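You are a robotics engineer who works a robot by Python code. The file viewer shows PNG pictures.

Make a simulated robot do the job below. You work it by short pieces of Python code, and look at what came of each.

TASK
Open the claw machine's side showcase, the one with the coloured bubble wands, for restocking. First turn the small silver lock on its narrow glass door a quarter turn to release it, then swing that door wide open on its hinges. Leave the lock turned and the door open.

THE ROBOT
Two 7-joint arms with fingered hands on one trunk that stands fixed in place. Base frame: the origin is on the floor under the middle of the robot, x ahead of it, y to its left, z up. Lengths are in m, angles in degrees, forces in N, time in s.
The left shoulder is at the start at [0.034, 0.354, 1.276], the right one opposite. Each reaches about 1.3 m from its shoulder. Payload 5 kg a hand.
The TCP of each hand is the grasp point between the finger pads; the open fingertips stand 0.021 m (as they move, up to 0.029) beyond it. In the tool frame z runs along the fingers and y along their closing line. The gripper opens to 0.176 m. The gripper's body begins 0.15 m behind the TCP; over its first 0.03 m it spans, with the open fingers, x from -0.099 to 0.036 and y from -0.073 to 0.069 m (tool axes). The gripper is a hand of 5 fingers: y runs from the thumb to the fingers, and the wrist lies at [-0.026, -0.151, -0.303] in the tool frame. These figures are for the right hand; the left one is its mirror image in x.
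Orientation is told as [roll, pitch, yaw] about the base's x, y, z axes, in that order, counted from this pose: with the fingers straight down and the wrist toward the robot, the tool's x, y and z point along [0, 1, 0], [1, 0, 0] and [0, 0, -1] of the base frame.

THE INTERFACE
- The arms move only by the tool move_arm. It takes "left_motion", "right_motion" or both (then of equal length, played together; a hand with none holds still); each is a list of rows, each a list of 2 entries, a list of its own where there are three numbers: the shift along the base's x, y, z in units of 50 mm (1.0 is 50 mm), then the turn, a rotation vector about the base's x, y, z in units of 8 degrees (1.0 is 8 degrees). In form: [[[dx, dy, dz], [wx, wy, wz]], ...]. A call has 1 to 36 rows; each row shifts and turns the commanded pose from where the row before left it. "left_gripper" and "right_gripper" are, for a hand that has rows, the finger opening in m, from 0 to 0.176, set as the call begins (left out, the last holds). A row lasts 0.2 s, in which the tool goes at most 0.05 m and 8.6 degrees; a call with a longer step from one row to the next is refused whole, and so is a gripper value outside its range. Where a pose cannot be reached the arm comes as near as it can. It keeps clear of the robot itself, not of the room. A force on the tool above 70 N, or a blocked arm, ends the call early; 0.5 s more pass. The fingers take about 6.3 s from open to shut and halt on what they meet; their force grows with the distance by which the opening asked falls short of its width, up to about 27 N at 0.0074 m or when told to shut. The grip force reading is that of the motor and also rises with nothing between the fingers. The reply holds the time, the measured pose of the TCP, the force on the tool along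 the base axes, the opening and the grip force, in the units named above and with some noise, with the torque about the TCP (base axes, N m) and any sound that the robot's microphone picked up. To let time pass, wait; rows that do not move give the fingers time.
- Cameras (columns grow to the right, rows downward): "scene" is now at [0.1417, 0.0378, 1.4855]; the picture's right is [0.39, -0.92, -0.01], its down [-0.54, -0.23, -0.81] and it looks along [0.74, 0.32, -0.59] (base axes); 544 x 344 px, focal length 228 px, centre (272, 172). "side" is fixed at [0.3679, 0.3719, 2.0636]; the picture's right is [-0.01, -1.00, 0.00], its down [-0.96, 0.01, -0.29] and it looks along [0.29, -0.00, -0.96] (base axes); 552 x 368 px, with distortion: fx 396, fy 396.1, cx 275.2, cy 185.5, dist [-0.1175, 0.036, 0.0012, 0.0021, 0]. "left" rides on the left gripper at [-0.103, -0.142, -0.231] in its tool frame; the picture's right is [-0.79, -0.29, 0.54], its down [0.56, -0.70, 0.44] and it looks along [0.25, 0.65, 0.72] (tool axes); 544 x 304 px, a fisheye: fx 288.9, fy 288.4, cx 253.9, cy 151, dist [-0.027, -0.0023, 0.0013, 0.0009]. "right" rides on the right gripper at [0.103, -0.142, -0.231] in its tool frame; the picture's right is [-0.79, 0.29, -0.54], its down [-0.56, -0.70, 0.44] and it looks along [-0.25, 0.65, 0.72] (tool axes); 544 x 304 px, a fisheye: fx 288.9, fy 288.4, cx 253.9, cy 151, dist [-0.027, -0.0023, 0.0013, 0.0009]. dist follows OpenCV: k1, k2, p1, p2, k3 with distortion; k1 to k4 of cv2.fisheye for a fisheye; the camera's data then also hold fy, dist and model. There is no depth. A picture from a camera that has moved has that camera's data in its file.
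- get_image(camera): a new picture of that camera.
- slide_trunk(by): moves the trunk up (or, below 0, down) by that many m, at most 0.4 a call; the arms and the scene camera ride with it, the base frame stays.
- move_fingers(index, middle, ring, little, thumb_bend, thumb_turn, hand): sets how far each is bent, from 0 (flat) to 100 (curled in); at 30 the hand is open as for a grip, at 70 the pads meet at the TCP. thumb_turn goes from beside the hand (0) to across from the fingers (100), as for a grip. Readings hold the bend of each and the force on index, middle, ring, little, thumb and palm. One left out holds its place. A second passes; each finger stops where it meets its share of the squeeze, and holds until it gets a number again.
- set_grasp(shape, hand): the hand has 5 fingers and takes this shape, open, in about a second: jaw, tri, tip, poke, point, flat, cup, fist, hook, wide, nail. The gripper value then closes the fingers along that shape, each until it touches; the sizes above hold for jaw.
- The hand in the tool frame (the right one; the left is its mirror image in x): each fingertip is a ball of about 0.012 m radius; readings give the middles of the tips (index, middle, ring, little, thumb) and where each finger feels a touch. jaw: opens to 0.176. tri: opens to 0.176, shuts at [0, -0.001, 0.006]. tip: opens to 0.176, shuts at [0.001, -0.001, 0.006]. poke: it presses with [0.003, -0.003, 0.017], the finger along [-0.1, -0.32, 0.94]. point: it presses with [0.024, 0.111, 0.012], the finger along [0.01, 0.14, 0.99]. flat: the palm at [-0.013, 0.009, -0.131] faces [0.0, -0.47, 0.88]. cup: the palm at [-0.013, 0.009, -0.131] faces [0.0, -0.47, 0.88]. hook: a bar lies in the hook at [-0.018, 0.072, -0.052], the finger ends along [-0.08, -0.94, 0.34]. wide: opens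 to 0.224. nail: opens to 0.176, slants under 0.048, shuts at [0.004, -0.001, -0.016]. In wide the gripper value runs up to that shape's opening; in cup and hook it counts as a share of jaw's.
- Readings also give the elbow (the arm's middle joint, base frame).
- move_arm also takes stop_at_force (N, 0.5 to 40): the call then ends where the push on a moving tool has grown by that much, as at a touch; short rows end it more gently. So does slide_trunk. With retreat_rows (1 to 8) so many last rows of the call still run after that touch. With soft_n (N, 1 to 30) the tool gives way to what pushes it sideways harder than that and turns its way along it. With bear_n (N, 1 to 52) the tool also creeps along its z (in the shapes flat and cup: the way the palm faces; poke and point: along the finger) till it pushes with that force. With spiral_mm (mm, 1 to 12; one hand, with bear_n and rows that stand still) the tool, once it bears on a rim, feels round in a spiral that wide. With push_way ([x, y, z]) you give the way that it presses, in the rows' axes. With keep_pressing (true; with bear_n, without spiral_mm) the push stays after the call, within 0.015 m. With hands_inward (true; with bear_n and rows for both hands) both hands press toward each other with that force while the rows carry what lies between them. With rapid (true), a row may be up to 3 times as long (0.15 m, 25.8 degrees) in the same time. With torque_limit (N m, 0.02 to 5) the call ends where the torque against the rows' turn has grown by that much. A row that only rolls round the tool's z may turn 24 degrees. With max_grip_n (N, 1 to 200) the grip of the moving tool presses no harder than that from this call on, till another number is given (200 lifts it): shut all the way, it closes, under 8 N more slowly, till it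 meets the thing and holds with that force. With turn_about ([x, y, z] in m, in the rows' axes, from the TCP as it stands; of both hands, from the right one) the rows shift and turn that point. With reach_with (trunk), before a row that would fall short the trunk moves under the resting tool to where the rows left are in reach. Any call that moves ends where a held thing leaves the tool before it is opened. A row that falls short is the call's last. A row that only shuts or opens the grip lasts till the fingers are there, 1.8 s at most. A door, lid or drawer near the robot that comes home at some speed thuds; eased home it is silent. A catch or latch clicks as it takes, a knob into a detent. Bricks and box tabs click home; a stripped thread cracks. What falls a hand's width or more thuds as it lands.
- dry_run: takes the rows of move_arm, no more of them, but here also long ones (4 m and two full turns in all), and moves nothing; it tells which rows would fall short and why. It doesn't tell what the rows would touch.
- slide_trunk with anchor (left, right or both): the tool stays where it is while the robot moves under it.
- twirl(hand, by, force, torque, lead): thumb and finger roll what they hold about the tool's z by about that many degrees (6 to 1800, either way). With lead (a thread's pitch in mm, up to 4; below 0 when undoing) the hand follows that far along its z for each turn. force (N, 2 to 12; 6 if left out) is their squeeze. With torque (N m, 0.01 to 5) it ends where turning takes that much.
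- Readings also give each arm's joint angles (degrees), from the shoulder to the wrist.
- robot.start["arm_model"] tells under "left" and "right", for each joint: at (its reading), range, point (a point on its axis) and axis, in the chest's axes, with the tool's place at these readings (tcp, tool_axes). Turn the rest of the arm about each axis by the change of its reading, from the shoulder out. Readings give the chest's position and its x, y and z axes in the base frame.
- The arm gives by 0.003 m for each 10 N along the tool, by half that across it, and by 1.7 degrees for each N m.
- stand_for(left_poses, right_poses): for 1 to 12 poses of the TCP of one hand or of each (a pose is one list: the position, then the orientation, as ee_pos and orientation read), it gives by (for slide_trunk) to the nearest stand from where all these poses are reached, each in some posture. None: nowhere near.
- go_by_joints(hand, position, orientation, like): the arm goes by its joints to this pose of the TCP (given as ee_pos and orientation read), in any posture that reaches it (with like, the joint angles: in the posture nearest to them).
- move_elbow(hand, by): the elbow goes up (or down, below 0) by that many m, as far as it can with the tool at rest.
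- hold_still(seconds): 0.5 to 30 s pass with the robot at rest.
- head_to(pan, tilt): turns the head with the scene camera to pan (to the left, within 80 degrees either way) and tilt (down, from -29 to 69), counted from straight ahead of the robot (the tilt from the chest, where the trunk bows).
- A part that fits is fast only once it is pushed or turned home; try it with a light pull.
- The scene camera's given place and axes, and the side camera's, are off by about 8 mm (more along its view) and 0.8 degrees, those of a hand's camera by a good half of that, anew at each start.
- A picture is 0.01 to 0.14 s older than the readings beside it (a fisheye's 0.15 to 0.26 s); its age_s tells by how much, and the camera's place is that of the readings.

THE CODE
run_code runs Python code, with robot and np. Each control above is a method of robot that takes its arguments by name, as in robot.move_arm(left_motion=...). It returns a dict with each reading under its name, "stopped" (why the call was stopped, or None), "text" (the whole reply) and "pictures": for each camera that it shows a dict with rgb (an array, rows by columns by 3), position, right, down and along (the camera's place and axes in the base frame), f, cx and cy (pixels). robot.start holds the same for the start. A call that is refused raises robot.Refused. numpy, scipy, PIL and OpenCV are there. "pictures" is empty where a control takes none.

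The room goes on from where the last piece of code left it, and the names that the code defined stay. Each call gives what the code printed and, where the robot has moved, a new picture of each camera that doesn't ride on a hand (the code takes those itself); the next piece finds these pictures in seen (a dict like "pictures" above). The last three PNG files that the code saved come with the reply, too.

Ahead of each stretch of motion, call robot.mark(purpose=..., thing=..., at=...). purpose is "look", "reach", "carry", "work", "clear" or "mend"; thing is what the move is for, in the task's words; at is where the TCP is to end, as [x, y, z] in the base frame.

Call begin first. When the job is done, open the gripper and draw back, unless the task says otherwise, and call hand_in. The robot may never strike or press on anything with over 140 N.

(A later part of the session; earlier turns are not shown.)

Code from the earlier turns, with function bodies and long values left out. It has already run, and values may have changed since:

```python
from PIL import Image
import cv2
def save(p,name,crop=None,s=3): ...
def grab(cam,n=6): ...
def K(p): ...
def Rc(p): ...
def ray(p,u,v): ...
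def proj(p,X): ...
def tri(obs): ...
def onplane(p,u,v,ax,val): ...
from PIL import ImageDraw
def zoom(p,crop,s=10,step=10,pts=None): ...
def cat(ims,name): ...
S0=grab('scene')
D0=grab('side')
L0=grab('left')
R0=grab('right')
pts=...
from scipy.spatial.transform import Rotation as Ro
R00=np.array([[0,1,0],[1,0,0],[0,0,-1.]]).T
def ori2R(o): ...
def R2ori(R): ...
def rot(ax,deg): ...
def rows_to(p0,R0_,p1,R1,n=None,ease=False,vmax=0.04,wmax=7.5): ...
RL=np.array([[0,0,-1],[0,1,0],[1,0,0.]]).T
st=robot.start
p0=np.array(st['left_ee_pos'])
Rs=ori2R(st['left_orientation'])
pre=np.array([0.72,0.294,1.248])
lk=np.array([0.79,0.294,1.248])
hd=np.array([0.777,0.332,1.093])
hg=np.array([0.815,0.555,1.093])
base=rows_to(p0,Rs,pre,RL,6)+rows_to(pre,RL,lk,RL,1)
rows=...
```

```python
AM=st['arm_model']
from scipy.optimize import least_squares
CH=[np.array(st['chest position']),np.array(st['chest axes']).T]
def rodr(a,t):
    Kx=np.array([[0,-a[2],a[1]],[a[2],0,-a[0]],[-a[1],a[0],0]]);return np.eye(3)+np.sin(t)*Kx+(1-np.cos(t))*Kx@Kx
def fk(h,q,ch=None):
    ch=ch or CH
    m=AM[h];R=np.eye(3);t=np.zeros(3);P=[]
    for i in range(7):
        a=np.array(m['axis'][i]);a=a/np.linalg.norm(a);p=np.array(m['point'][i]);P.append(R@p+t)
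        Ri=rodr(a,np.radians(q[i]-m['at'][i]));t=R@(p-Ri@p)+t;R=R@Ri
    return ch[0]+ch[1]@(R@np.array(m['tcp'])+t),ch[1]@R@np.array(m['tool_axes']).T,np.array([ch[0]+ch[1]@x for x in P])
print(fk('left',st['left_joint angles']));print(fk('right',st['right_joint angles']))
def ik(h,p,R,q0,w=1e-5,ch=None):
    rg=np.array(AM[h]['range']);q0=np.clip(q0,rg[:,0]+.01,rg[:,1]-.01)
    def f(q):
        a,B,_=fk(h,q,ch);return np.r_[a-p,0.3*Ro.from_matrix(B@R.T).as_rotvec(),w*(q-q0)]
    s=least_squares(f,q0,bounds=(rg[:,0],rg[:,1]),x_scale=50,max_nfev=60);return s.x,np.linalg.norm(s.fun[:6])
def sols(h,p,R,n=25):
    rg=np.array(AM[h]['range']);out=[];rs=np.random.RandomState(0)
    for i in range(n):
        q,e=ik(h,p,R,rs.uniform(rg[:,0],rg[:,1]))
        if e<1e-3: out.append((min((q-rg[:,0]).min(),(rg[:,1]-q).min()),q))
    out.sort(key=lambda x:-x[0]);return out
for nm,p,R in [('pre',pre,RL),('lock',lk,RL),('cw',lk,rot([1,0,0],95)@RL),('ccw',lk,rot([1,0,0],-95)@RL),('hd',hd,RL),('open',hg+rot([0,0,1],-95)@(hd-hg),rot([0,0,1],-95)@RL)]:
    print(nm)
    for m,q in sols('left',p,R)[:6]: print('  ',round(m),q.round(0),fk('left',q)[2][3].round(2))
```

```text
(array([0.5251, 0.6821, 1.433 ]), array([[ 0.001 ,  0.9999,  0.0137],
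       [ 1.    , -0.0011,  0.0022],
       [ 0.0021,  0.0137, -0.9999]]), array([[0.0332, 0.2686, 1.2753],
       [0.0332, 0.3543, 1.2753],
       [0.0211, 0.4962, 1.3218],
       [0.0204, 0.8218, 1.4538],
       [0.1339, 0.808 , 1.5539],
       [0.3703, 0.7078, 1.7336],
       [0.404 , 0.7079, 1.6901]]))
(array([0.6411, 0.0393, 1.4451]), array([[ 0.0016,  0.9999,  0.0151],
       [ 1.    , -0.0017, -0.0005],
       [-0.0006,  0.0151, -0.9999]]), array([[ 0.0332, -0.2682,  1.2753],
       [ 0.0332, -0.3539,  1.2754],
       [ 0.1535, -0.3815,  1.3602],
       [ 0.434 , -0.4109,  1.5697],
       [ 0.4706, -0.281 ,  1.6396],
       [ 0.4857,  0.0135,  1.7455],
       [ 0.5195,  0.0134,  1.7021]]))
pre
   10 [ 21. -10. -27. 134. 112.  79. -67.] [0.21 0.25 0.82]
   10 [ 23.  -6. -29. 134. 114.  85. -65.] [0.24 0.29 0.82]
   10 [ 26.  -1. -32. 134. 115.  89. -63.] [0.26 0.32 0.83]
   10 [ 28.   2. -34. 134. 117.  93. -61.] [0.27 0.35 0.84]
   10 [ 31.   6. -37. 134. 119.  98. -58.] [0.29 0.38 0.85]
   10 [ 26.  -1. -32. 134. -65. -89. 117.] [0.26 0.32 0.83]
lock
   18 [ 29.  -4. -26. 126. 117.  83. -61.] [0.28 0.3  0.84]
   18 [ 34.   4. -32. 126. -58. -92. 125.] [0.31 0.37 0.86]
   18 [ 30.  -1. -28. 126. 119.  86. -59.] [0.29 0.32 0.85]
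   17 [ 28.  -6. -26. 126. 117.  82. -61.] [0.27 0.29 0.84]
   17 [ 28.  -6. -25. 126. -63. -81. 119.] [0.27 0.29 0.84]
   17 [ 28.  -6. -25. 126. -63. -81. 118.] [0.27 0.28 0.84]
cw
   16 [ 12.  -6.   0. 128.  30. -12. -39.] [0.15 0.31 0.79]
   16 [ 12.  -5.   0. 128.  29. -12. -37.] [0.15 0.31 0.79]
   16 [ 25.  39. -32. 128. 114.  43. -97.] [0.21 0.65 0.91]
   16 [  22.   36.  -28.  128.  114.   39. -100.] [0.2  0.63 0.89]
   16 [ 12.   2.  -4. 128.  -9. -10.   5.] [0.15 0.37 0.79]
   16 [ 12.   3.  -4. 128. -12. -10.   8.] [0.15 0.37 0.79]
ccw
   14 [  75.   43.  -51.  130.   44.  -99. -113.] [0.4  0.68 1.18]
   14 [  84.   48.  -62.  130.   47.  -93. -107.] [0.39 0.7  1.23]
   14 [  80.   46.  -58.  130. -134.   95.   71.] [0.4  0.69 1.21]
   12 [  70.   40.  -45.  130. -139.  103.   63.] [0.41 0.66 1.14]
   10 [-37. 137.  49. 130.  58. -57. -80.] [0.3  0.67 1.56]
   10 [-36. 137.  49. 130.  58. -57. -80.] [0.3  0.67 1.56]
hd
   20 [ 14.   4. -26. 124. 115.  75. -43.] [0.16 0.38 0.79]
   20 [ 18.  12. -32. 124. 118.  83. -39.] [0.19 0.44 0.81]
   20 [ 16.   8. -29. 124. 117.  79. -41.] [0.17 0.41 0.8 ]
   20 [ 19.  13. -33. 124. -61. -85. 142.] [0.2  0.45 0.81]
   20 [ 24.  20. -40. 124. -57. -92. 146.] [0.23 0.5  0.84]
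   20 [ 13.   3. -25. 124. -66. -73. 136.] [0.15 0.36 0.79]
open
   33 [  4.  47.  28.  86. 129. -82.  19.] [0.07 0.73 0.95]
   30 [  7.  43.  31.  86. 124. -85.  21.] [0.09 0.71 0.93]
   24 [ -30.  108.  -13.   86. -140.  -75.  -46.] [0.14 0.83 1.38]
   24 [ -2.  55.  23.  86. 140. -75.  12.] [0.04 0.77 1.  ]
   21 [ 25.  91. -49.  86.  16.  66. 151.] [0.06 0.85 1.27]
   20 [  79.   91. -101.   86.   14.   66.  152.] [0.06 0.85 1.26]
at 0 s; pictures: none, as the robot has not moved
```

```python
RI=np.array([[0,0,1],[0,-1,0],[1,0,0.]]).T
def dr(h,rows): return robot.dry_run(**{h+'_motion':rows})['text'].split('\n')[0]
for h in ('left','right'):
    p0=np.array(st[h+'_ee_pos']);Rs=ori2R(st[h+'_orientation'])
    for nm,Rg in (('y=+Y',RL),('y=-Y',RI)):
        if h=='left' and nm=='y=+Y': continue
        base=rows_to(p0,Rs,pre,Rg,6)+rows_to(pre,Rg,lk,Rg,1)
        for s in (1,-1):
            print(h,nm,s,dr(h,base+rows_to(lk,Rg,lk,rot([1,0,0],100*s)@Rg,10)))
def track(h,q,poses,show=True):
    rg=np.array(AM[h]['range']);q=np.array(q,float);out=[]
    for p,R in poses:
        q0=np.clip(q,rg[:,0]+.01,rg[:,1]-.01)
        def f(x):
            a,B,_=fk(h,x);mg=np.minimum(x-rg[:,0],rg[:,1]-x)
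            return np.r_[a-p,0.3*Ro.from_matrix(B@R.T).as_rotvec(),1e-4*(x-q0),1e-4*np.maximum(0,25-mg)]
        s=least_squares(f,q0,bounds=(rg[:,0],rg[:,1]),x_scale=50,max_nfev=40);q=s.x;out.append(q)
        if show: print('   ',q.round(0),round(np.linalg.norm(s.fun[:6]),4),fk(h,q)[2][3].round(2))
    return out
def interp(p0,Ra,p1,Rb,n):
    w=Ro.from_matrix(Rb@Ra.T).as_rotvec()
    return [(p0+(p1-p0)*t,Ro.from_rotvec(w*t).as_matrix()@Ra) for t in np.arange(1,n+1)/n]
T=rot([0,1,0],0.82);CH=[T@np.array(st['chest position']),T@np.array(st['chest axes']).T]
for h,Rg in (('left',RI),('right',RL)):
    p0=np.array(st[h+'_ee_pos']);Rs=ori2R(st[h+'_orientation'])
    print(h);q=track(h,st[h+'_joint angles'],interp(p0,Rs,pre,Rg,8)+[(lk,Rg)])[-1]
    for s in (1,-1):
        print(s);track(h,q,interp(lk,Rg,lk,rot([1,0,0],100*s)@Rg,5))
```

```text
left y=-Y 1 left hand would fall short: row 4, 5, 6 (row 4: joint 4 at its end (1 is at the shoulder); short by 0.009 m and 2.0 degrees; another posture of the arm reaches the last pose; with reach_with the robot looks for a place from which the rows are in reach)
left y=-Y -1 left hand would fall short: row 4, 5, 6 (row 4: joint 4 at its end (1 is at the shoulder); short by 0.009 m and 2.0 degrees; another posture of the arm reaches the last pose; with reach_with the robot looks for a place from which the rows are in reach)
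right y=+Y 1 right hand would fall short: row 6, 7, 8, 9, 10, 11, 12, 13, 14, 15, 16, 17 (row 6: the arm would meet the robot's body; short by 0.006 m and 2.0 degrees; no clear posture reaches the last pose from here; it does with the tool turned by [0.0, 15.0, 3.0] degrees about the base axes; with reach_with the robot looks for a place from which the rows are in reach)
right y=+Y -1 right hand would fall short: row 6, 7, 8, 11, 12, 13, 14, 15, 16, 17 (row 6: the arm would meet the robot's body; short by 0.006 m and 2.0 degrees; no clear posture reaches the last pose from here; it does with the tool turned by [0.0, -15.0, 3.0] degrees about the base axes; with reach_with the robot looks for a place from which the rows are in reach)
right y=-Y 1 right hand would fall short: row 5, 6, 7, 8, 9, 10, 11, 12, 13, 14, 15, 16, 17 (row 5: the arm would meet the robot's body; short by 0.034 m and 14.0 degrees; another posture of the arm reaches the last pose; with reach_with the robot looks for a place from which the rows are in reach)
right y=-Y -1 right hand would fall short: row 5, 6, 7, 8, 9, 10, 11, 12, 13, 14, 15, 16, 17 (row 5: the arm would meet the robot's body; short by 0.034 m and 14.0 degrees; another posture of the arm reaches the last pose; with reach_with the robot looks for a place from which the rows are in reach)
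left
    [ 19. 105.  28. 113. 100. -83.  17.] 0.0 [0.04 0.83 1.42]
    [ 19. 101.  28. 123.  91. -76.  15.] 0.0001 [0.05 0.84 1.39]
    [ 18.  98.  27. 133.  81. -68.  13.] 0.0001 [0.06 0.85 1.37]
    [ 14.  97.  26. 140.  69. -59.  10.] 0.0001 [0.07 0.85 1.35]
    [  8.  97.  24. 144.  55. -49.   9.] 0.0071 [0.08 0.85 1.35]
    [ -3.  99.  24. 144.  38. -36.   8.] 0.021 [0.1  0.84 1.36]
    [-22. 101.  32. 144.   8. -29.  17.] 0.0164 [0.13 0.84 1.36]
    [-40. 105.  40. 143. -20. -28.  25.] 0.0003 [0.18 0.83 1.37]
    [-46. 111.  45. 134. -27. -26.  35.] 0.0001 [0.23 0.81 1.39]
1
    [-25. 125.  25. 134. -15. -24.  23.] 0.0002 [0.23 0.76 1.52]
    [-16. 142.  17. 134.  -5. -23.  14.] 0.0001 [0.22 0.66 1.64]
    [-16. 147.  21. 133.  30. -25. -28.] 0.0006 [0.23 0.61 1.66]
    [-21. 147.  32. 132.  54. -41. -63.] 0.0003 [0.26 0.61 1.65]
    [-30. 147.  43. 131.  60. -62. -82.] 0.0002 [0.31 0.61 1.62]
-1
    [-55. 111.  48. 133. -49. -38.  65.] 0.0003 [0.24 0.81 1.36]
    [-60. 115.  45. 133. -57. -57.  85.] 0.0001 [0.28 0.79 1.36]
    [-64. 122.  43. 132. -57. -77.  99.] 0.0001 [0.33 0.76 1.36]
    [-66. 131.  41. 131. -52. -98. 114.] 0.0002 [0.39 0.71 1.37]
    [ -66.  141.   40.  130.  -40. -115.  132.] 0.0011 [0.44 0.65 1.39]
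right
    [ 131.    8.  -81.   91.  -99.   98. -110.] 0.0 [ 0.45 -0.38  1.58]
    [ 133.    5.  -86.   95. -105.   94. -115.] 0.0 [ 0.44 -0.36  1.59]
    [ 133.    1.  -90.   99. -114.   90. -119.] 0.0 [ 0.44 -0.33  1.59]
    [ 134.   -2.  -95.  103. -122.   86. -122.] 0.0 [ 0.43 -0.3   1.59]
    [ 134.   -4. -100.  106. -132.   82. -126.] 0.0 [ 0.43 -0.28  1.59]
    [ 134.   -7. -106.  109. -143.   78. -129.] 0.0 [ 0.43 -0.26  1.58]
    [ 134.  -10. -113.  110. -154.   73. -131.] 0.0001 [ 0.43 -0.23  1.58]
    [ 140.  -16. -123.  109. -164.   67. -126.] 0.0004 [ 0.4  -0.19  1.6 ]
    [ 146.  -23. -133.  102. -164.   57. -113.] 0.0067 [ 0.35 -0.13  1.62]
1
    [ 141.  -23. -131.  101. -164.   71. -100.] 0.0295 [ 0.37 -0.13  1.59]
    [ 137.  -23. -130.  100. -164.   83.  -86.] 0.0477 [ 0.39 -0.13  1.56]
    [ 133.  -23. -129.   98. -164.   93.  -71.] 0.0607 [ 0.42 -0.13  1.54]
    [ 127.  -23. -127.   95. -164.  103.  -57.] 0.0689 [ 0.44 -0.13  1.5 ]
    [ 121.  -23. -124.   91. -164.  111.  -43.] 0.0741 [ 0.46 -0.13  1.46]
-1
    [ 149.  -22. -132.  100. -154.   42. -136.] 0.0001 [ 0.33 -0.14  1.63]
    [ 151.  -23. -130.   95. -129.   33. -172.] 0.0017 [ 0.31 -0.13  1.64]
    [ 157.  -23. -135.  100. -138.   24. -172.] 0.0715 [ 0.28 -0.14  1.66]
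    [ 162.  -23. -141.  102. -151.   12. -172.] 0.1358 [ 0.24 -0.14  1.68]
    [ 167.  -23. -145.  100. -164.   -3. -172.] 0.1913 [ 0.21 -0.14  1.7 ]
at 0 s; pictures: scene, side
```

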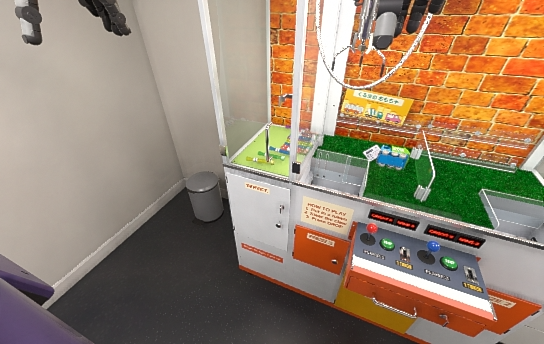

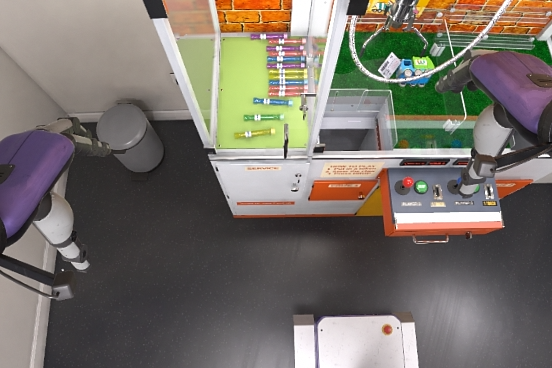

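```python
W=np.array([0.026,-0.151,-0.303]);sh=fk('left',st['left_joint angles'])[2][1];print(sh)
p0=np.array(st['left_ee_pos']);Rs=ori2R(st['left_orientation'])
def poses2rows(p,R,poses):
    rows=[]
    for a,B in poses: rows+=rows_to(p,R,a,B,1);p,R=a,B
    return rows
def approach(pre,Rg,ts,bow):
    w=Ro.from_matrix(Rg@Rs.T).as_rotvec()
    return [(p0+(pre-p0)*t+np.array(bow)*4*t*(1-t),Ro.from_rotvec(w*t).as_matrix()@Rs) for t in ts]
pre=np.array([0.735,0.294,1.248])
ap=approach(pre,RI,np.arange(1,7)/6,[0.045,0,0])
for a,B in ap: print(a,np.linalg.norm(a+B@W-sh).round(3))
def door(Rg,y0,y1,amax=100,n=10,pitch=0):
    return [(hg+rot([0,0,1],-amax*t)@(hd-hg),rot([0,0,1],y0+(y1-y0)*t)@rot([0,1,0],pitch)@Rg) for t in np.arange(0,n+1)/n]
for s in (1,-1):
    Rt=rot([1,0,0],95*s)@RI
    b=ap+[(lk,RI)]+interp(lk,RI,lk,Rt,3)+[(lk-[.04,0,0],Rt)]
    for nm,Rg,y0,y1 in [('inv',RI,20,-60),('inv',RI,0,-70),('nat',RL,0,-100),('nat',RL,-15,-100)]:
        d=door(Rg,y0,y1)
        if nm=='nat' and s==1: mid=interp(b[-1][0],Rt,d[0][0]-[.04,0,0],d[0][1],4)
        else: mid=interp(b[-1][0],Rt,d[0][0]-[.04,0,0],d[0][1],4)
        print(s,nm,y0,y1,dr('left',poses2rows(p0,Rs,b+mid+d)))
```

```text
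[0.0514 0.3543 1.2747]
[0.602  0.617  1.3954] 0.585
[0.6486 0.5524 1.3659] 0.505
[0.6852 0.4878 1.3365] 0.437
[0.7118 0.4232 1.307 ] 0.393
[0.7284 0.3586 1.2775] 0.378
[0.735 0.294 1.248] 0.391
1 inv 20 -60 every row is in reach
1 inv 0 -70 left hand would fall short: row 26 (row 26: joint 5, 6 at its end (1 is at the shoulder); short by 0.019 m and 4.0 degrees; no clear posture reaches the last pose from here; it does with the tool turned by [0.0, 0.0, 15.0] degrees about the base axes; with reach_with the robot looks for a place from which the rows are in reach)
1 nat 0 -100 left hand would fall short: row 14, 15, 16, 17, 18 (row 14: joint 1, 2 at its end (1 is at the shoulder); short by 0.025 m and 13.0 degrees; another posture of the arm reaches the last pose; with reach_with the robot looks for a place from which the rows are in reach)
1 nat -15 -100 left hand would fall short: row 15, 16 (row 15: joint 1, 2, 6 at its end (1 is at the shoulder); short by 0.02 m and 10.0 degrees; another posture of the arm reaches the last pose; with reach_with the robot looks for a place from which the rows are in reach)
-1 inv 20 -60 every row is in reach
-1 inv 0 -70 left hand would fall short: row 26 (row 26: joint 5, 6 at its end (1 is at the shoulder); short by 0.022 m and 4.0 degrees; no clear posture reaches the last pose from here; it does with the tool turned by [0.0, 0.0, 15.0] degrees about the base axes; with reach_with the robot looks for a place from which the rows are in reach)
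-1 nat 0 -100 left hand would fall short: row 12, 13, 14, 15, 16, 17, 18, 19, 20, 21, 22, 23, 24, 25 (row 12: joint 1, 6 at its end (1 is at the shoulder); short by 0.037 m and 19.0 degrees; another posture of the arm reaches the last pose; with reach_with the robot looks for a place from which the rows are in reach)
-1 nat -15 -100 left hand would fall short: row 12, 13, 14, 15, 16, 17, 18, 19, 20, 21, 22, 23, 24, 25 (row 12: joint 1, 6 at its end (1 is at the shoulder); short by 0.034 m and 18.0 degrees; another posture of the arm reaches the last pose; with reach_with the robot looks for a place from which the rows are in reach)
at 0 s; pictures: scene, side
```

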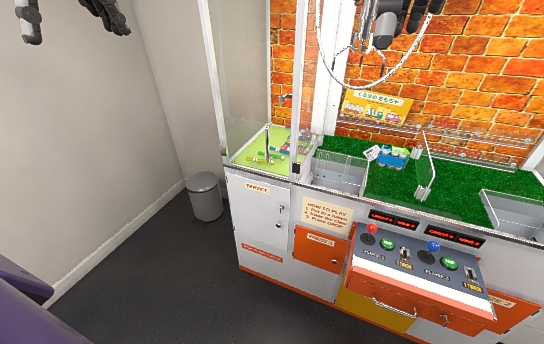

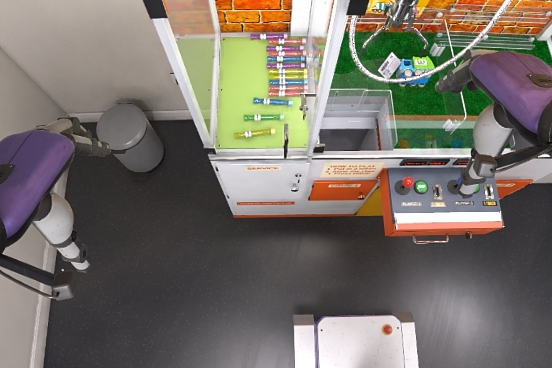

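```python
def brief(r,h='left'):
    print('stopped:',r['stopped'],'t',r['time_s'])
    for k in ('ee_pos','orientation','ft_force','ft_torque','opening','grasp_force','finger forces','fingertips','joint angles','elbow'): print(' ',k,r[h+'_'+k])
    for l in r['text'].split('\n'):
        if not l.startswith(('left_','right_','time_s','trunk','chest','head')) or 'touch' in l or 'mean' in l: print(' >',l)
f=np.array([.35,.7]+[1]*20+[.7,.35]);ts=np.cumsum(f)/f.sum()
ap=approach(pre,RI,ts,[0.045,0,0]);rows=poses2rows(p0,Rs,ap)
print(dr('left',rows))
box=np.array([[x,y,z] for x in(-.042,.101) for y in(-.116,.112) for z in(-.226,.018)])
print([round((a+box@B.T)[:,0].max(),3) for a,B in ap])
robot.mark(purpose='reach',thing='small silver lock',at=lk.tolist())
r=robot.set_grasp(shape='tip',hand='left');print(r['left_fingertips'],r['left_bend'])
r1=robot.move_arm(left_motion=rows[:16],left_gripper=0.04);brief(r1)
L1=grab('left',2);L1=grab('left')
save(L1,'a.png',None,2)
```

```text
every row is in reach
[np.float64(0.665), np.float64(0.681), np.float64(0.701), np.float64(0.72), np.float64(0.737), np.float64(0.753), np.float64(0.766), np.float64(0.778), np.float64(0.787), np.float64(0.795), np.float64(0.801), np.float64(0.806), np.float64(0.808), np.float64(0.809), np.float64(0.808), np.float64(0.806), np.float64(0.802), np.float64(0.797), np.float64(0.791), np.float64(0.783), np.float64(0.774), np.float64(0.764), np.float64(0.757), np.float64(0.753)]
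[[-0.0009, 0.0987, 0.0054], [0.0159, -0.0066, -0.074], [0.0438, -0.0128, -0.0934], [0.0641, -0.0168, -0.0971], [-0.0003, -0.1014, 0.0044]] [31.0, 90.0, 94.0, 92.0, 31.0, 97.0]
stopped: None t 5.8
  ee_pos [0.7133, 0.4189, 1.3064]
  orientation [63.2, -16.7, -63.4]
  ft_force [-0.1, -0.3, 0.5]
  ft_torque [-0.05, 0.04, 0.0]
  opening 0.0456
  grasp_force 0.0
  finger forces [0.1, 0.0, 0.1, 0.1, 0.0, 0.0]
  fingertips [[-0.0092, 0.0326, 0.0066], [0.0209, -0.0062, -0.0816], [0.0419, -0.0113, -0.096], [0.0641, -0.014, -0.1078], [0.0002, -0.0338, 0.0045]]
  joint angles [-6.3, 104.3, 27.7, 140.9, 37.1, -39.4, 18.4]
  elbow [0.0915, 0.8364, 1.4073]
 > left joints allow a turn about the tool's z of: [30.0, -20.0]
at 6 s; pictures: scene, side, a.png
```

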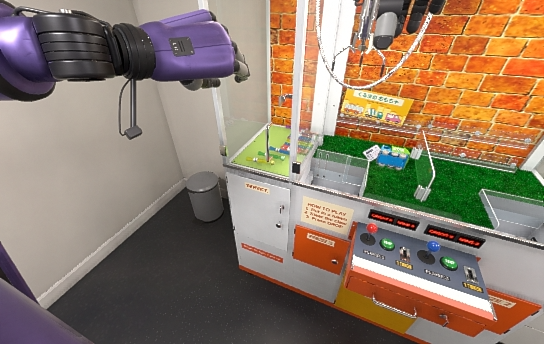

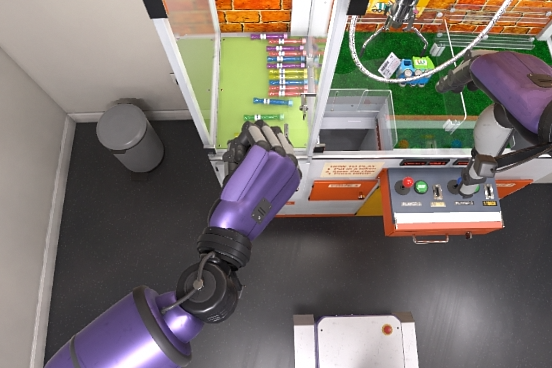

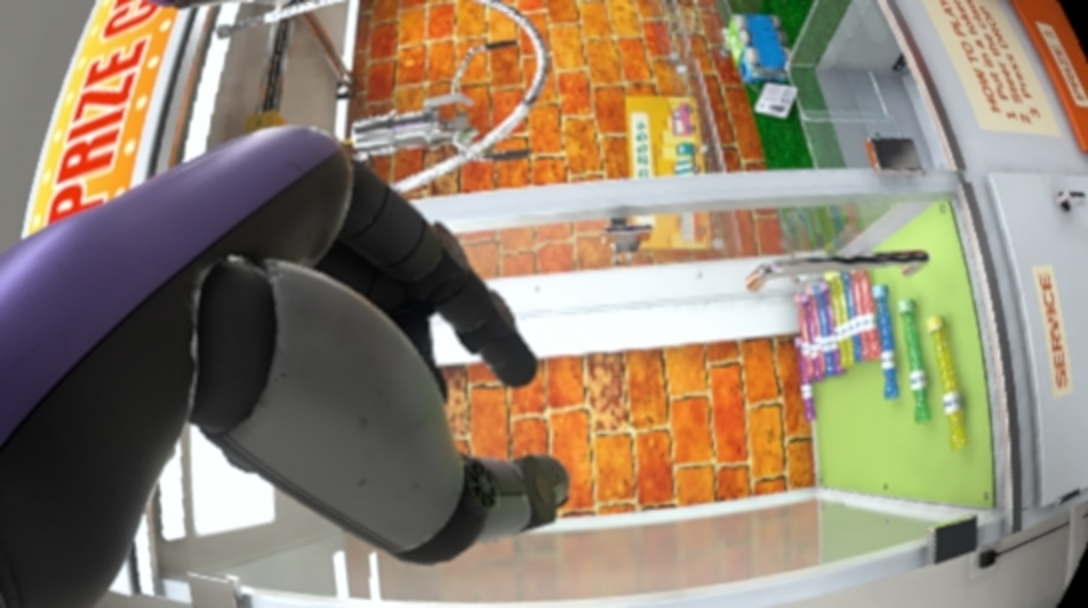

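```python
r2=robot.move_arm(left_motion=rows[16:]);brief(r2)
L2=grab('left',2);L2=grab('left')
save(L2,'a.png',None,2)
est={k:tri(o)[0] for k,o in pts.items()};E=np.array(list(est.values()))
print(proj(L1,E),proj(L2,E))
u,v=proj(L2,[0.8,.294,1.248])[0].astype(int)
cat([zoom(L1,(290,95,340,140),12,10,E),zoom(L2,(u-25,v-22,u+25,v+23),12,10,E)],'b.png')
cat([zoom(L1,(365,60,495,160),7,10,E),zoom(L1,(455,240,505,295),8,10,E)],'c.png')
cp,cR=pre.copy(),RI.copy()
```

```text
stopped: None t 7.9
  ee_pos [0.7308, 0.2945, 1.2493]
  orientation [90.1, 0.5, -90.0]
  ft_force [0.0, -1.3, 0.1]
  ft_torque [0.02, -0.04, 0.01]
  opening 0.0463
  grasp_force 0.0
  finger forces [0.0, 0.1, 0.1, 0.0, 0.0, 0.1]
  fingertips [[-0.0098, 0.0319, 0.0063], [0.0229, -0.0066, -0.0823], [0.0419, -0.0113, -0.096], [0.0641, -0.014, -0.1078], [0.0002, -0.0338, 0.0045]]
  joint angles [-39.8, 106.5, 39.6, 141.4, -21.3, -27.7, 27.1]
  elbow [0.1666, 0.8263, 1.3774]
 > left joints allow a turn about the tool's z of: [50.0, -90.0]
[[311.116  114.538 ]
 [289.6086 116.13  ]
 [294.5615 132.4522]
 [369.7133 135.1388]
 [452.0951 128.6608]
 [361.5408 142.0316]
 [441.8221 134.2267]
 [457.9432 266.8536]
 [479.3507 260.9948]
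 [459.0221 285.2283]
 [451.5662  85.2735]] [[293.8752 217.2503]
 [273.0288 229.4683]
 [300.1753 239.8035]
 [362.3312 207.5274]
 [463.5858 132.1125]
 [367.     216.8611]
 [462.3896 145.2203]
 [558.9222 290.3231]
 [586.4175 261.5234]
 [570.8293 310.4002]
 [444.7617  80.5943]]
at 13 s; pictures: scene, side, a.png, b.png, c.png
```

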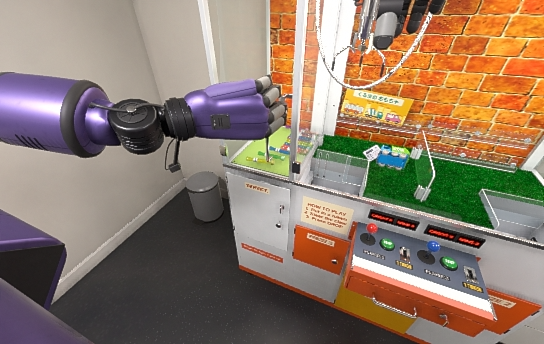

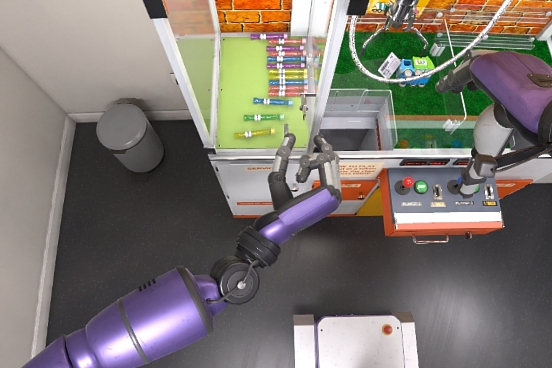

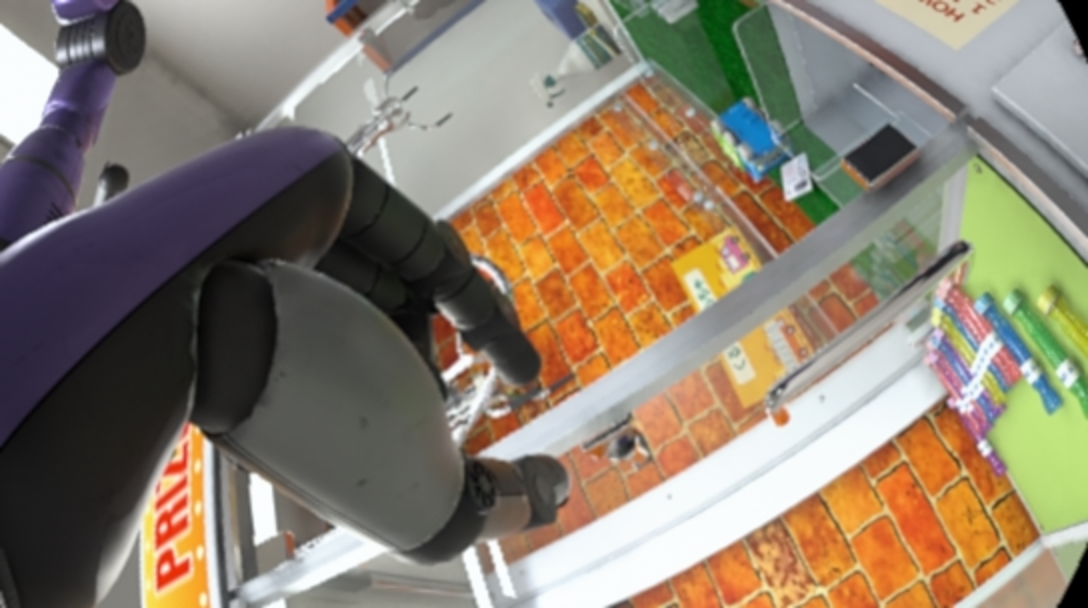

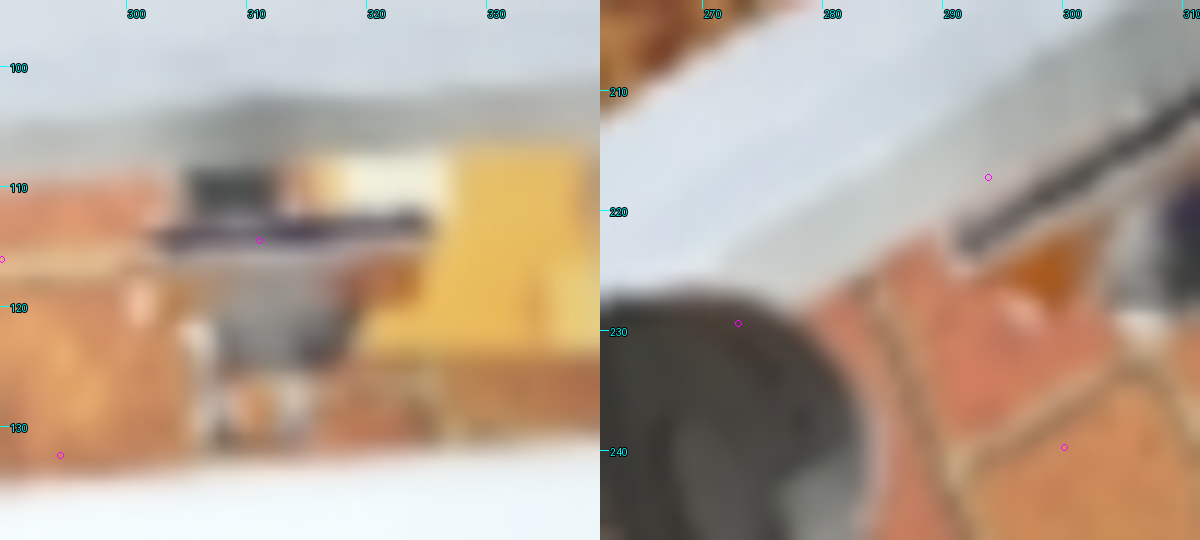

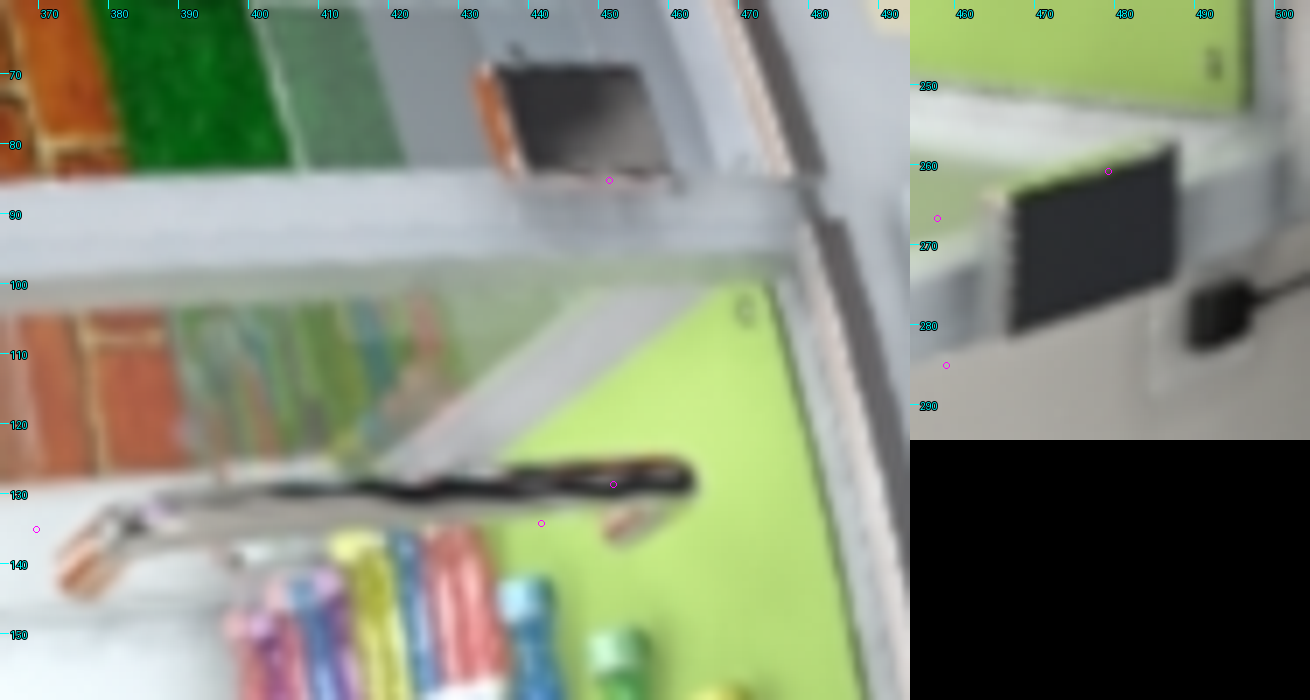

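```python
print(r2['text'])
for r in (st,r1,r2):
    ch=[np.array(r['chest position']),np.array(r['chest axes']).T]
    print(fk('left',r['left_joint angles'],ch)[0]-r['left_ee_pos'],fk('right',r['right_joint angles'],ch)[0]-r['right_ee_pos'])
S2=grab('scene');D2=grab('side');R2=grab('right')
for p in (L1,L2,S2,R2): print({a:b for a,b in p.items() if a in('position','right','down','along')})
def tips(r,h='left'): return np.array(r[h+'_ee_pos'])+np.array(r[h+'_fingertips'])@ori2R(r[h+'_orientation']).T
tp=tips(r2)[[0,4]]
cat([zoom(L2,(235,160,335,270),10,10,tp)],'a.png')
cat([zoom(L2,(370,50,500,220),7,10)],'b.png')
cat([zoom(D2,(265,85,345,185),8,10,tp),zoom(R2,(35,70,135,170),8,10,tp)],'c.png')
print(proj(L2,tp),proj(D2,tp),proj(R2,tp))
```

```text
time_s: 7.9
left_ee_pos: [0.7308, 0.2945, 1.2493]
left_orientation: [90.1, 0.5, -90.0]
left_ft_force: [0.0, -1.3, 0.1]
left_ft_torque: [0.02, -0.04, 0.01]
left_opening: 0.0463
left_grasp_force: 0.0
left_shape: tip
left_bend: [61.0, 93.0, 95.0, 96.0, 61.0, 100.0]
left_finger forces: [0.0, 0.1, 0.1, 0.0, 0.0, 0.1]
left_fingertips: [[-0.0098, 0.0319, 0.0063], [0.0229, -0.0066, -0.0823], [0.0419, -0.0113, -0.096], [0.0641, -0.014, -0.1078], [0.0002, -0.0338, 0.0045]]
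left_joint angles: [-39.8, 106.5, 39.6, 141.4, -21.3, -27.7, 27.1]
left_elbow: [0.1666, 0.8263, 1.3774]
right_ee_pos: [0.6632, 0.0392, 1.435]
right_orientation: [0.0, 0.0, -0.1]
right_ft_force: [-0.5, 0.3, -0.5]
right_ft_torque: [-0.02, 0.02, 0.01]
right_opening: 0.1757
right_grasp_force: 0.0
right_shape: jaw
right_bend: [30.0, 30.0, 30.0, 30.0, 30.0, 97.0]
right_finger forces: [0.0, 0.0, 0.1, 0.0, 0.0, 0.0]
right_fingertips: [[0.0112, 0.1003, 0.0058], [-0.0193, 0.1001, 0.0071], [-0.0482, 0.1012, 0.0002], [-0.0749, 0.0983, -0.0325], [-0.0001, -0.1013, 0.0039]]
right_joint angles: [128.3, 10.6, -75.6, 86.7, -93.4, 103.8, -104.6]
right_elbow: [0.4337, -0.4097, 1.5691]
left joints allow a turn about the tool's z of: [50.0, -90.0]
trunk travel left (down, up): [-0.435, 0.366]
chest position: [0.0314, 0.0004, 1.2758]
chest axes: [[0.9977, 0.0, -0.0679], [0.0, 1.0, -0.0001], [0.0679, 0.0001, 0.9977]]
head pan, tilt: [23.0, 35.3]
[-0.0203  0.0005  0.0081] [-0.0206 -0.0005  0.0104]
[-0.0188 -0.0003  0.011 ] [-0.0223  0.0002  0.0101]
[-0.0174  0.0005  0.0103] [-0.0227  0.0003  0.0099]
{'position': array([0.4254, 0.4302, 1.2786]), 'right': array([ 0.1105,  0.0573, -0.9922]), 'down': array([0.2388, 0.9676, 0.0825]), 'along': array([ 0.9648, -0.246 ,  0.0932])}
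{'position': array([0.5013, 0.4373, 1.1474]), 'right': array([ 0.5399,  0.2895, -0.7904]), 'down': array([0.4446, 0.6993, 0.5598]), 'along': array([ 0.7147, -0.6536,  0.2488])}
{'position': array([0.1416, 0.0377, 1.4855]), 'right': array([ 0.3899, -0.9208, -0.0055]), 'down': array([-0.544 , -0.2256, -0.8082]), 'along': array([ 0.743 ,  0.3181, -0.5889])}
{'position': array([0.5213, 0.1426, 1.6659]), 'right': array([ 0.2855, -0.7913,  0.5407]), 'down': array([-0.704, -0.556, -0.442]), 'along': array([ 0.6503, -0.2544, -0.7158])}
[[257.8369 183.0865]
 [268.5017 240.66  ]] [[321.1292 135.911 ]
 [292.481  135.014 ]] [[ 91.9029 132.5592]
 [ 63.2687 108.1505]]
at 26 s; pictures: a.png, b.png, c.png
```

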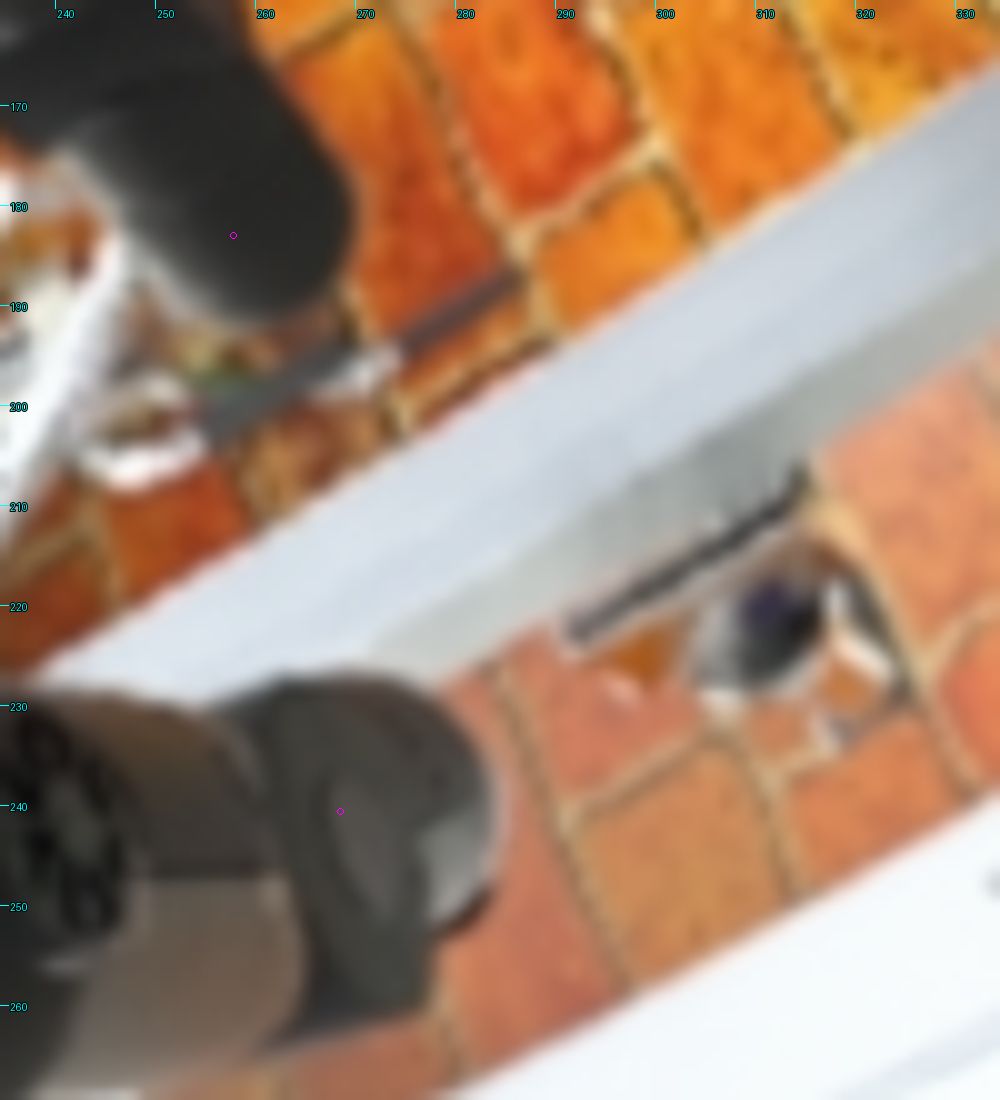

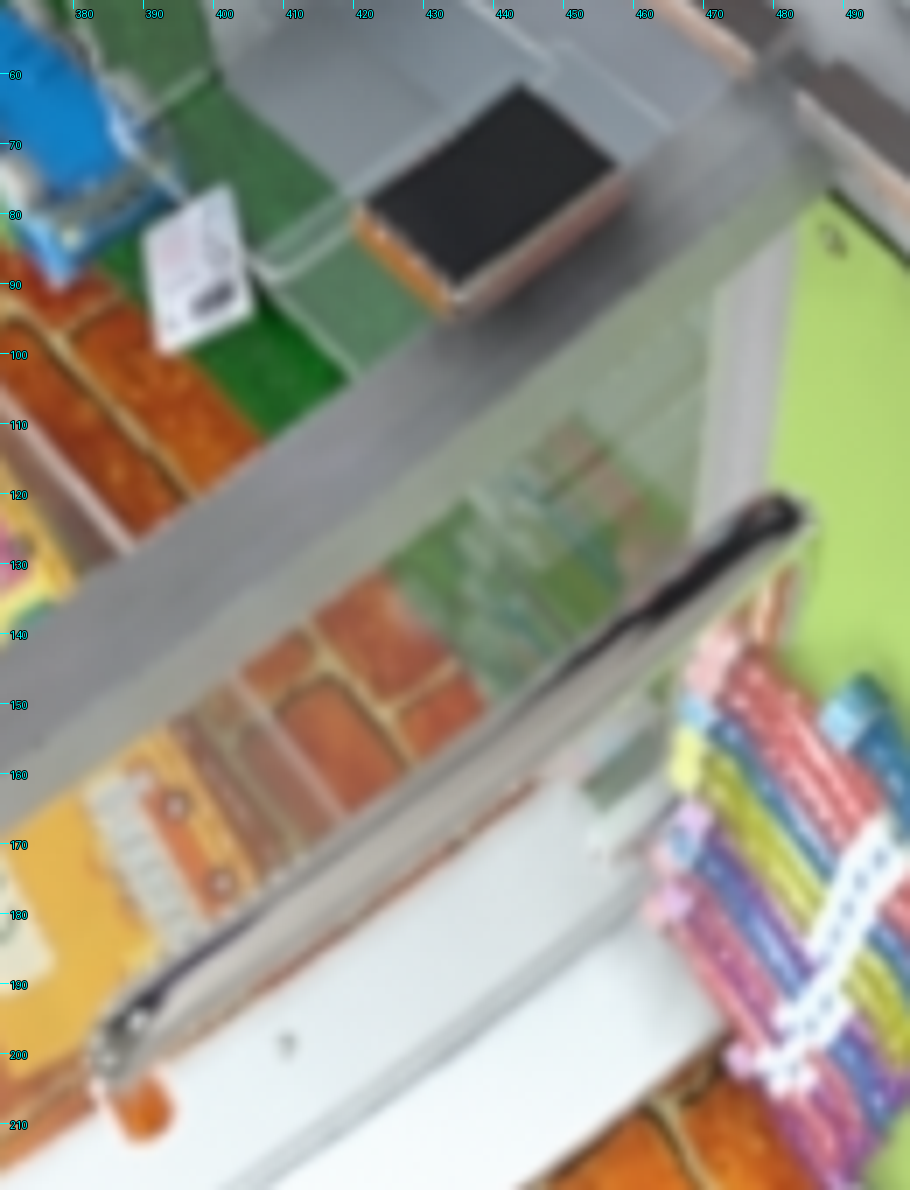

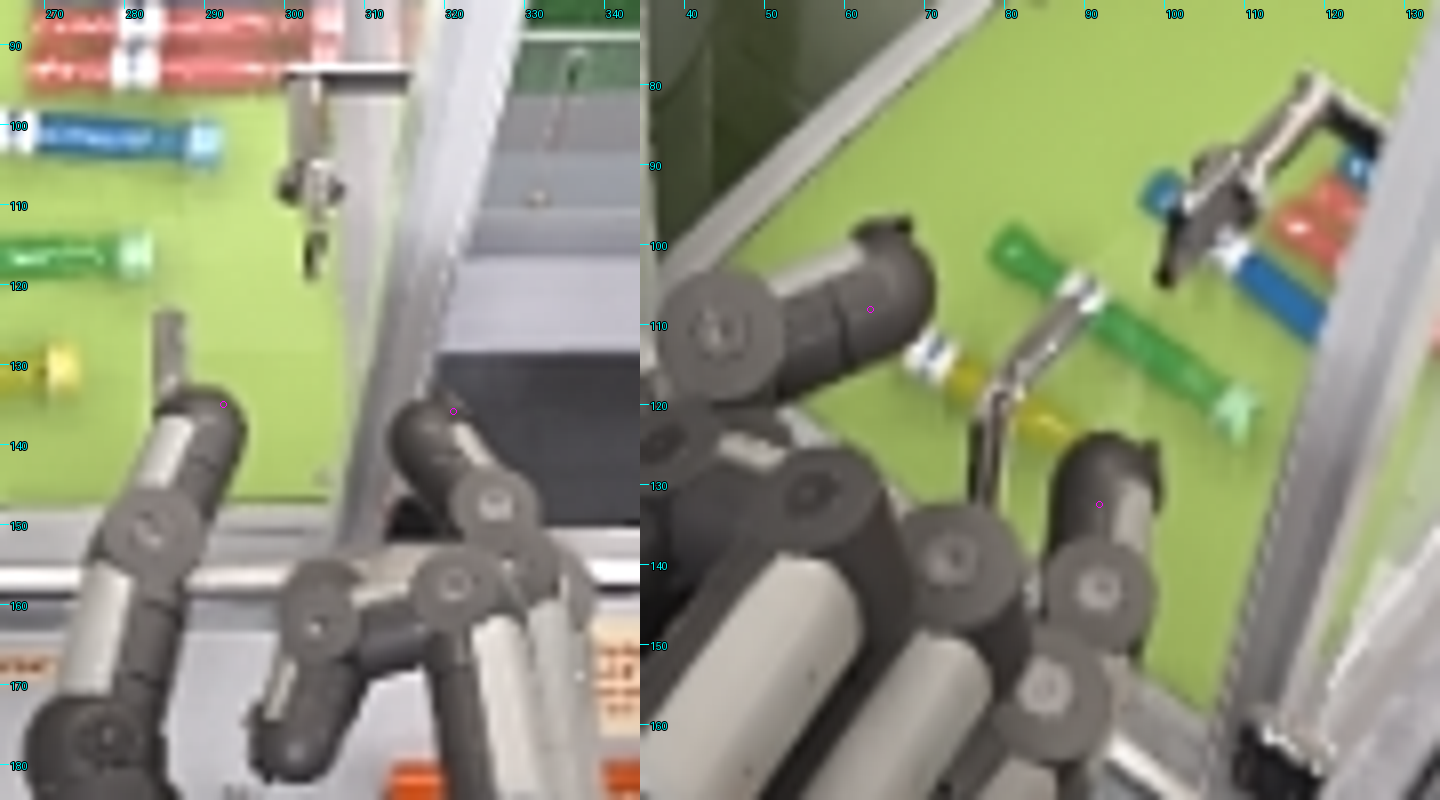

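```python
obs={k:list(v) for k,v in pts.items()}
obs['wing_top_front']+=[(L1,303,114.8),(L2,291.8,222.8)]
obs['wing_bot_front']+=[(L1,325,113),(L2,314.5,209.3)]
obs['handle_top']+=[(L1,383,134.5),(L2,386,199)]
obs['handle_bot']+=[(L1,462,128),(L2,481.5,123)]
obs['handle_topbase']+=[(L1,375.5,142),(L2,389.5,208)]
obs['handle_botbase']+=[(L1,452.5,135)]
obs['hinge_toprightfront']+=[(L1,467,263.3)]
obs['hinge_botrightfront']+=[(L1,488,257.3)]
obs['hinge_topleftfront']+=[(L1,467,281.5)]
obs['rhinge_bl']+=[(L1,460.5,83.5),(L2,458.3,73.5)]
obs['screw']=[(D0,304.7,144),(L1,471,103.5),(L2,488.3,83.5)]
obs['collar']=[(D0,303.3,107.5),(R0,107.5,92.7),(L1,312,119.5),(L2,310.5,222)]
known=[(L2,258.5,180.3,tp[0]),(L2,269.7,240.3,tp[1]),(D2,318.2,138.8,tp[0]),(D2,289,138.3,tp[1]),(R2,92.5,130,tp[0]),(R2,64,105.3,tp[1])]
for p,c in [(S0,0),(S2,0),(D0,1),(D2,1),(L0,2),(L1,2),(L2,2),(R0,3),(R2,3)]: p['c']=c
def corr(p,x,c=None):
    c=p['c'] if c is None else c
    e=x[6*c:6*c+6];R=Rc(p);q=dict(p);q['position']=np.array(p['position'])+R@e[:3];R2_=R@Ro.from_rotvec(e[3:]).as_matrix()
    q['right'],q['down'],q['along']=R2_.T;return q
sig=np.r_[[.006,.006,.01]+[np.radians(.6)]*3,[.006,.006,.01]+[np.radians(.6)]*3,[.003,.003,.005]+[np.radians(.35)]*3,[.003,.003,.005]+[np.radians(.35)]*3]
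keys=list(obs)
def res(x):
    o=[x[:24]/sig]
    for i,k in enumerate(keys):
        for p,u,v in obs[k]: o.append((proj(corr(p,x),x[24+3*i:27+3*i])[0]-[u,v])/0.8)
    for p,u,v,X in known: o.append((proj(corr(p,x),X)[0]-[u,v])/0.8)
    return np.concatenate(o)
s=least_squares(res,np.r_[np.zeros(24),np.concatenate([tri(obs[k])[0] for k in keys])],x_scale=.01,loss='soft_l1');XB=s.x
sd=np.sqrt(np.diag(np.linalg.inv(s.jac.T@s.jac)))
print((XB[:24]/sig).reshape(4,6).round(1))
for i,k in enumerate(keys):
    X=XB[24+3*i:27+3*i];print(k,X,sd[24+3*i:27+3*i],[np.round(proj(corr(p,XB),X)[0]-[u,v],1).tolist() for p,u,v in obs[k]])
print([np.round(proj(corr(p,XB),X)[0]-[u,v],1).tolist() for p,u,v,X in known])
```

```text
[[ 0.6  0.5  0.5 -1.   0.1 -0.4]
 [ 0.3 -0.   0.2  0.9  0.5  0.1]
 [ 0.3  0.   1.4 -1.7 -0.9  0.7]
 [ 0.3  1.4 -0.5  0.2  0.   0.9]]
wing_bot_front [0.8028 0.293  1.2149] [0.0015 0.001  0.001 ] [[0.1, 0.5], [0.1, -0.1], [0.3, -0.1], [-0.3, 0.5], [0.5, -0.2], [-0.5, 0.4]]
wing_top_front [0.8019 0.2931 1.2458] [0.0014 0.001  0.0009] [[0.4, -0.1], [-0.0, 0.1], [0.2, -0.5], [-0.1, 1.2], [0.3, -0.4], [-0.2, 0.3]]
cam_top_left [0.8602 0.299  1.2389] [0.0026 0.0014 0.0027] [[-0.7, -0.2], [0.3, -0.4], [0.2, -0.2], [0.4, 0.6]]
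handle_top [0.791  0.3333 1.1402] [0.0017 0.001  0.0012] [[0.2, 0.5], [-0.6, -0.3], [-0.3, 0.2], [-1.2, -0.5], [0.9, -0.3], [-0.5, 0.1]]
handle_bot [0.7888 0.3328 1.004 ] [0.0023 0.0013 0.0021] [[0.3, -0.2], [-0.3, -0.7], [-0.2, -0.1], [0.1, 0.2], [0.7, -0.8], [-0.1, 0.3]]
handle_topbase [0.8279 0.3326 1.141 ] [0.0019 0.0011 0.0011] [[0.6, 0.1], [-0.2, -0.5], [-0.1, 0.4], [-1.0, 1.1], [0.1, -1.1], [-0.2, 0.4]]
handle_botbase [0.8257 0.3332 1.0009] [0.0029 0.0016 0.0029] [[0.1, -1.0], [-0.1, -0.5], [-0.3, 0.5], [0.2, -0.7]]
hinge_toprightfront [0.8237 0.5393 1.0009] [0.0036 0.0019 0.0038] [[-0.1, 0.3], [0.0, 0.1], [-0.0, -0.1], [-0.1, -0.0]]
hinge_botrightfront [0.8256 0.5416 0.9519] [0.0039 0.0021 0.0047] [[-0.2, 0.4], [0.1, 0.0], [0.1, -0.0], [-0.2, 0.0]]
hinge_topleftfront [0.8249 0.5705 0.9987] [0.0039 0.0024 0.0041] [[-0.2, 0.1], [0.5, 0.1], [-0.0, -0.8], [0.2, -0.0]]
rhinge_bl [0.8235 0.2453 0.955 ] [0.0024 0.0017 0.0023] [[-0.6, -0.4], [-0.0, 0.2], [0.2, -0.0], [-0.1, -0.8], [-0.0, 0.0], [0.2, -0.3]]
screw [0.8748 0.2627 0.8994] [0.0044 0.0023 0.004 ] [[-0.0, 0.1], [0.0, -0.5], [0.2, 0.3]]
collar [0.8245 0.294  1.2312] [0.0017 0.0011 0.0012] [[-0.5, -0.0], [0.5, -0.1], [0.8, 0.2], [-0.7, -0.1]]
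[[0.2, 0.4], [0.0, -0.5], [0.1, 0.9], [0.6, 0.6], [-0.3, 1.2], [-0.3, 1.8]]
at 26 s; pictures: none, as the robot has not moved
```

```python
lock=np.array([0.8035,0.2935,1.2307])
robot.mark(purpose='reach',thing='small silver lock',at=lock.tolist())
def cur(r): return np.array(r['left_ee_pos']),ori2R(r['left_orientation'])
p,R=cur(r2)
r3=robot.move_arm(left_motion=rows_to(p,RI,[0.778,0.2930,1.234],RI,4),left_gripper=0.018);brief(r3)
print(tips(r3)[[0,4]])
def look(r,extra=(),n=3):
    global Ln,Dn,Rn,Sn
    Ln=corr(grab('left',n),XB,2);Dn=corr(grab('side',n),XB,1);Rn=corr(grab('right',n),XB,3);Sn=corr(grab('scene',n),XB,0)
    P_=np.array(list(tips(r)[[0,4]])+list(extra));c=r['left_ee_pos']
    ims=[]
    for q,hw,s_ in ((Ln,50,7),(Rn,44,8),(Dn,35,10),(Sn,25,14)):
        u,v=proj(q,np.array(c)+[.02,0,0])[0].astype(int);ims.append(zoom(q,(u-hw,v-hw,u+hw,v+hw),s_,10,P_))
    cat(ims[:2],'a.png');cat(ims[2:],'b.png')
look(r3)
```

```text
stopped: None t 28.0
  ee_pos [0.7817, 0.2946, 1.2339]
  orientation [89.9, 0.4, -90.0]
  ft_force [0.5, 0.6, 0.2]
  ft_torque [0.0, -0.03, 0.04]
  opening 0.0301
  grasp_force 15.5
  finger forces [0.0, 0.0, 0.1, 0.0, 0.1, 0.0]
  fingertips [[-0.0096, 0.0204, 0.0045], [0.0228, -0.0057, -0.0853], [0.0427, -0.012, -0.099], [0.0634, -0.0142, -0.11], [-0.0007, -0.0157, 0.0027]]
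  joint angles [-47.3, 110.6, 44.4, 135.0, -28.0, -27.1, 34.0]
  elbow [0.2018, 0.8103, 1.3858]
 > left joints allow a turn about the tool's z of: [50.0, -90.0]
[[0.7862 0.2743 1.2241]
 [0.7844 0.3103 1.2333]]
at 28 s; pictures: scene, side, a.png, b.png
```

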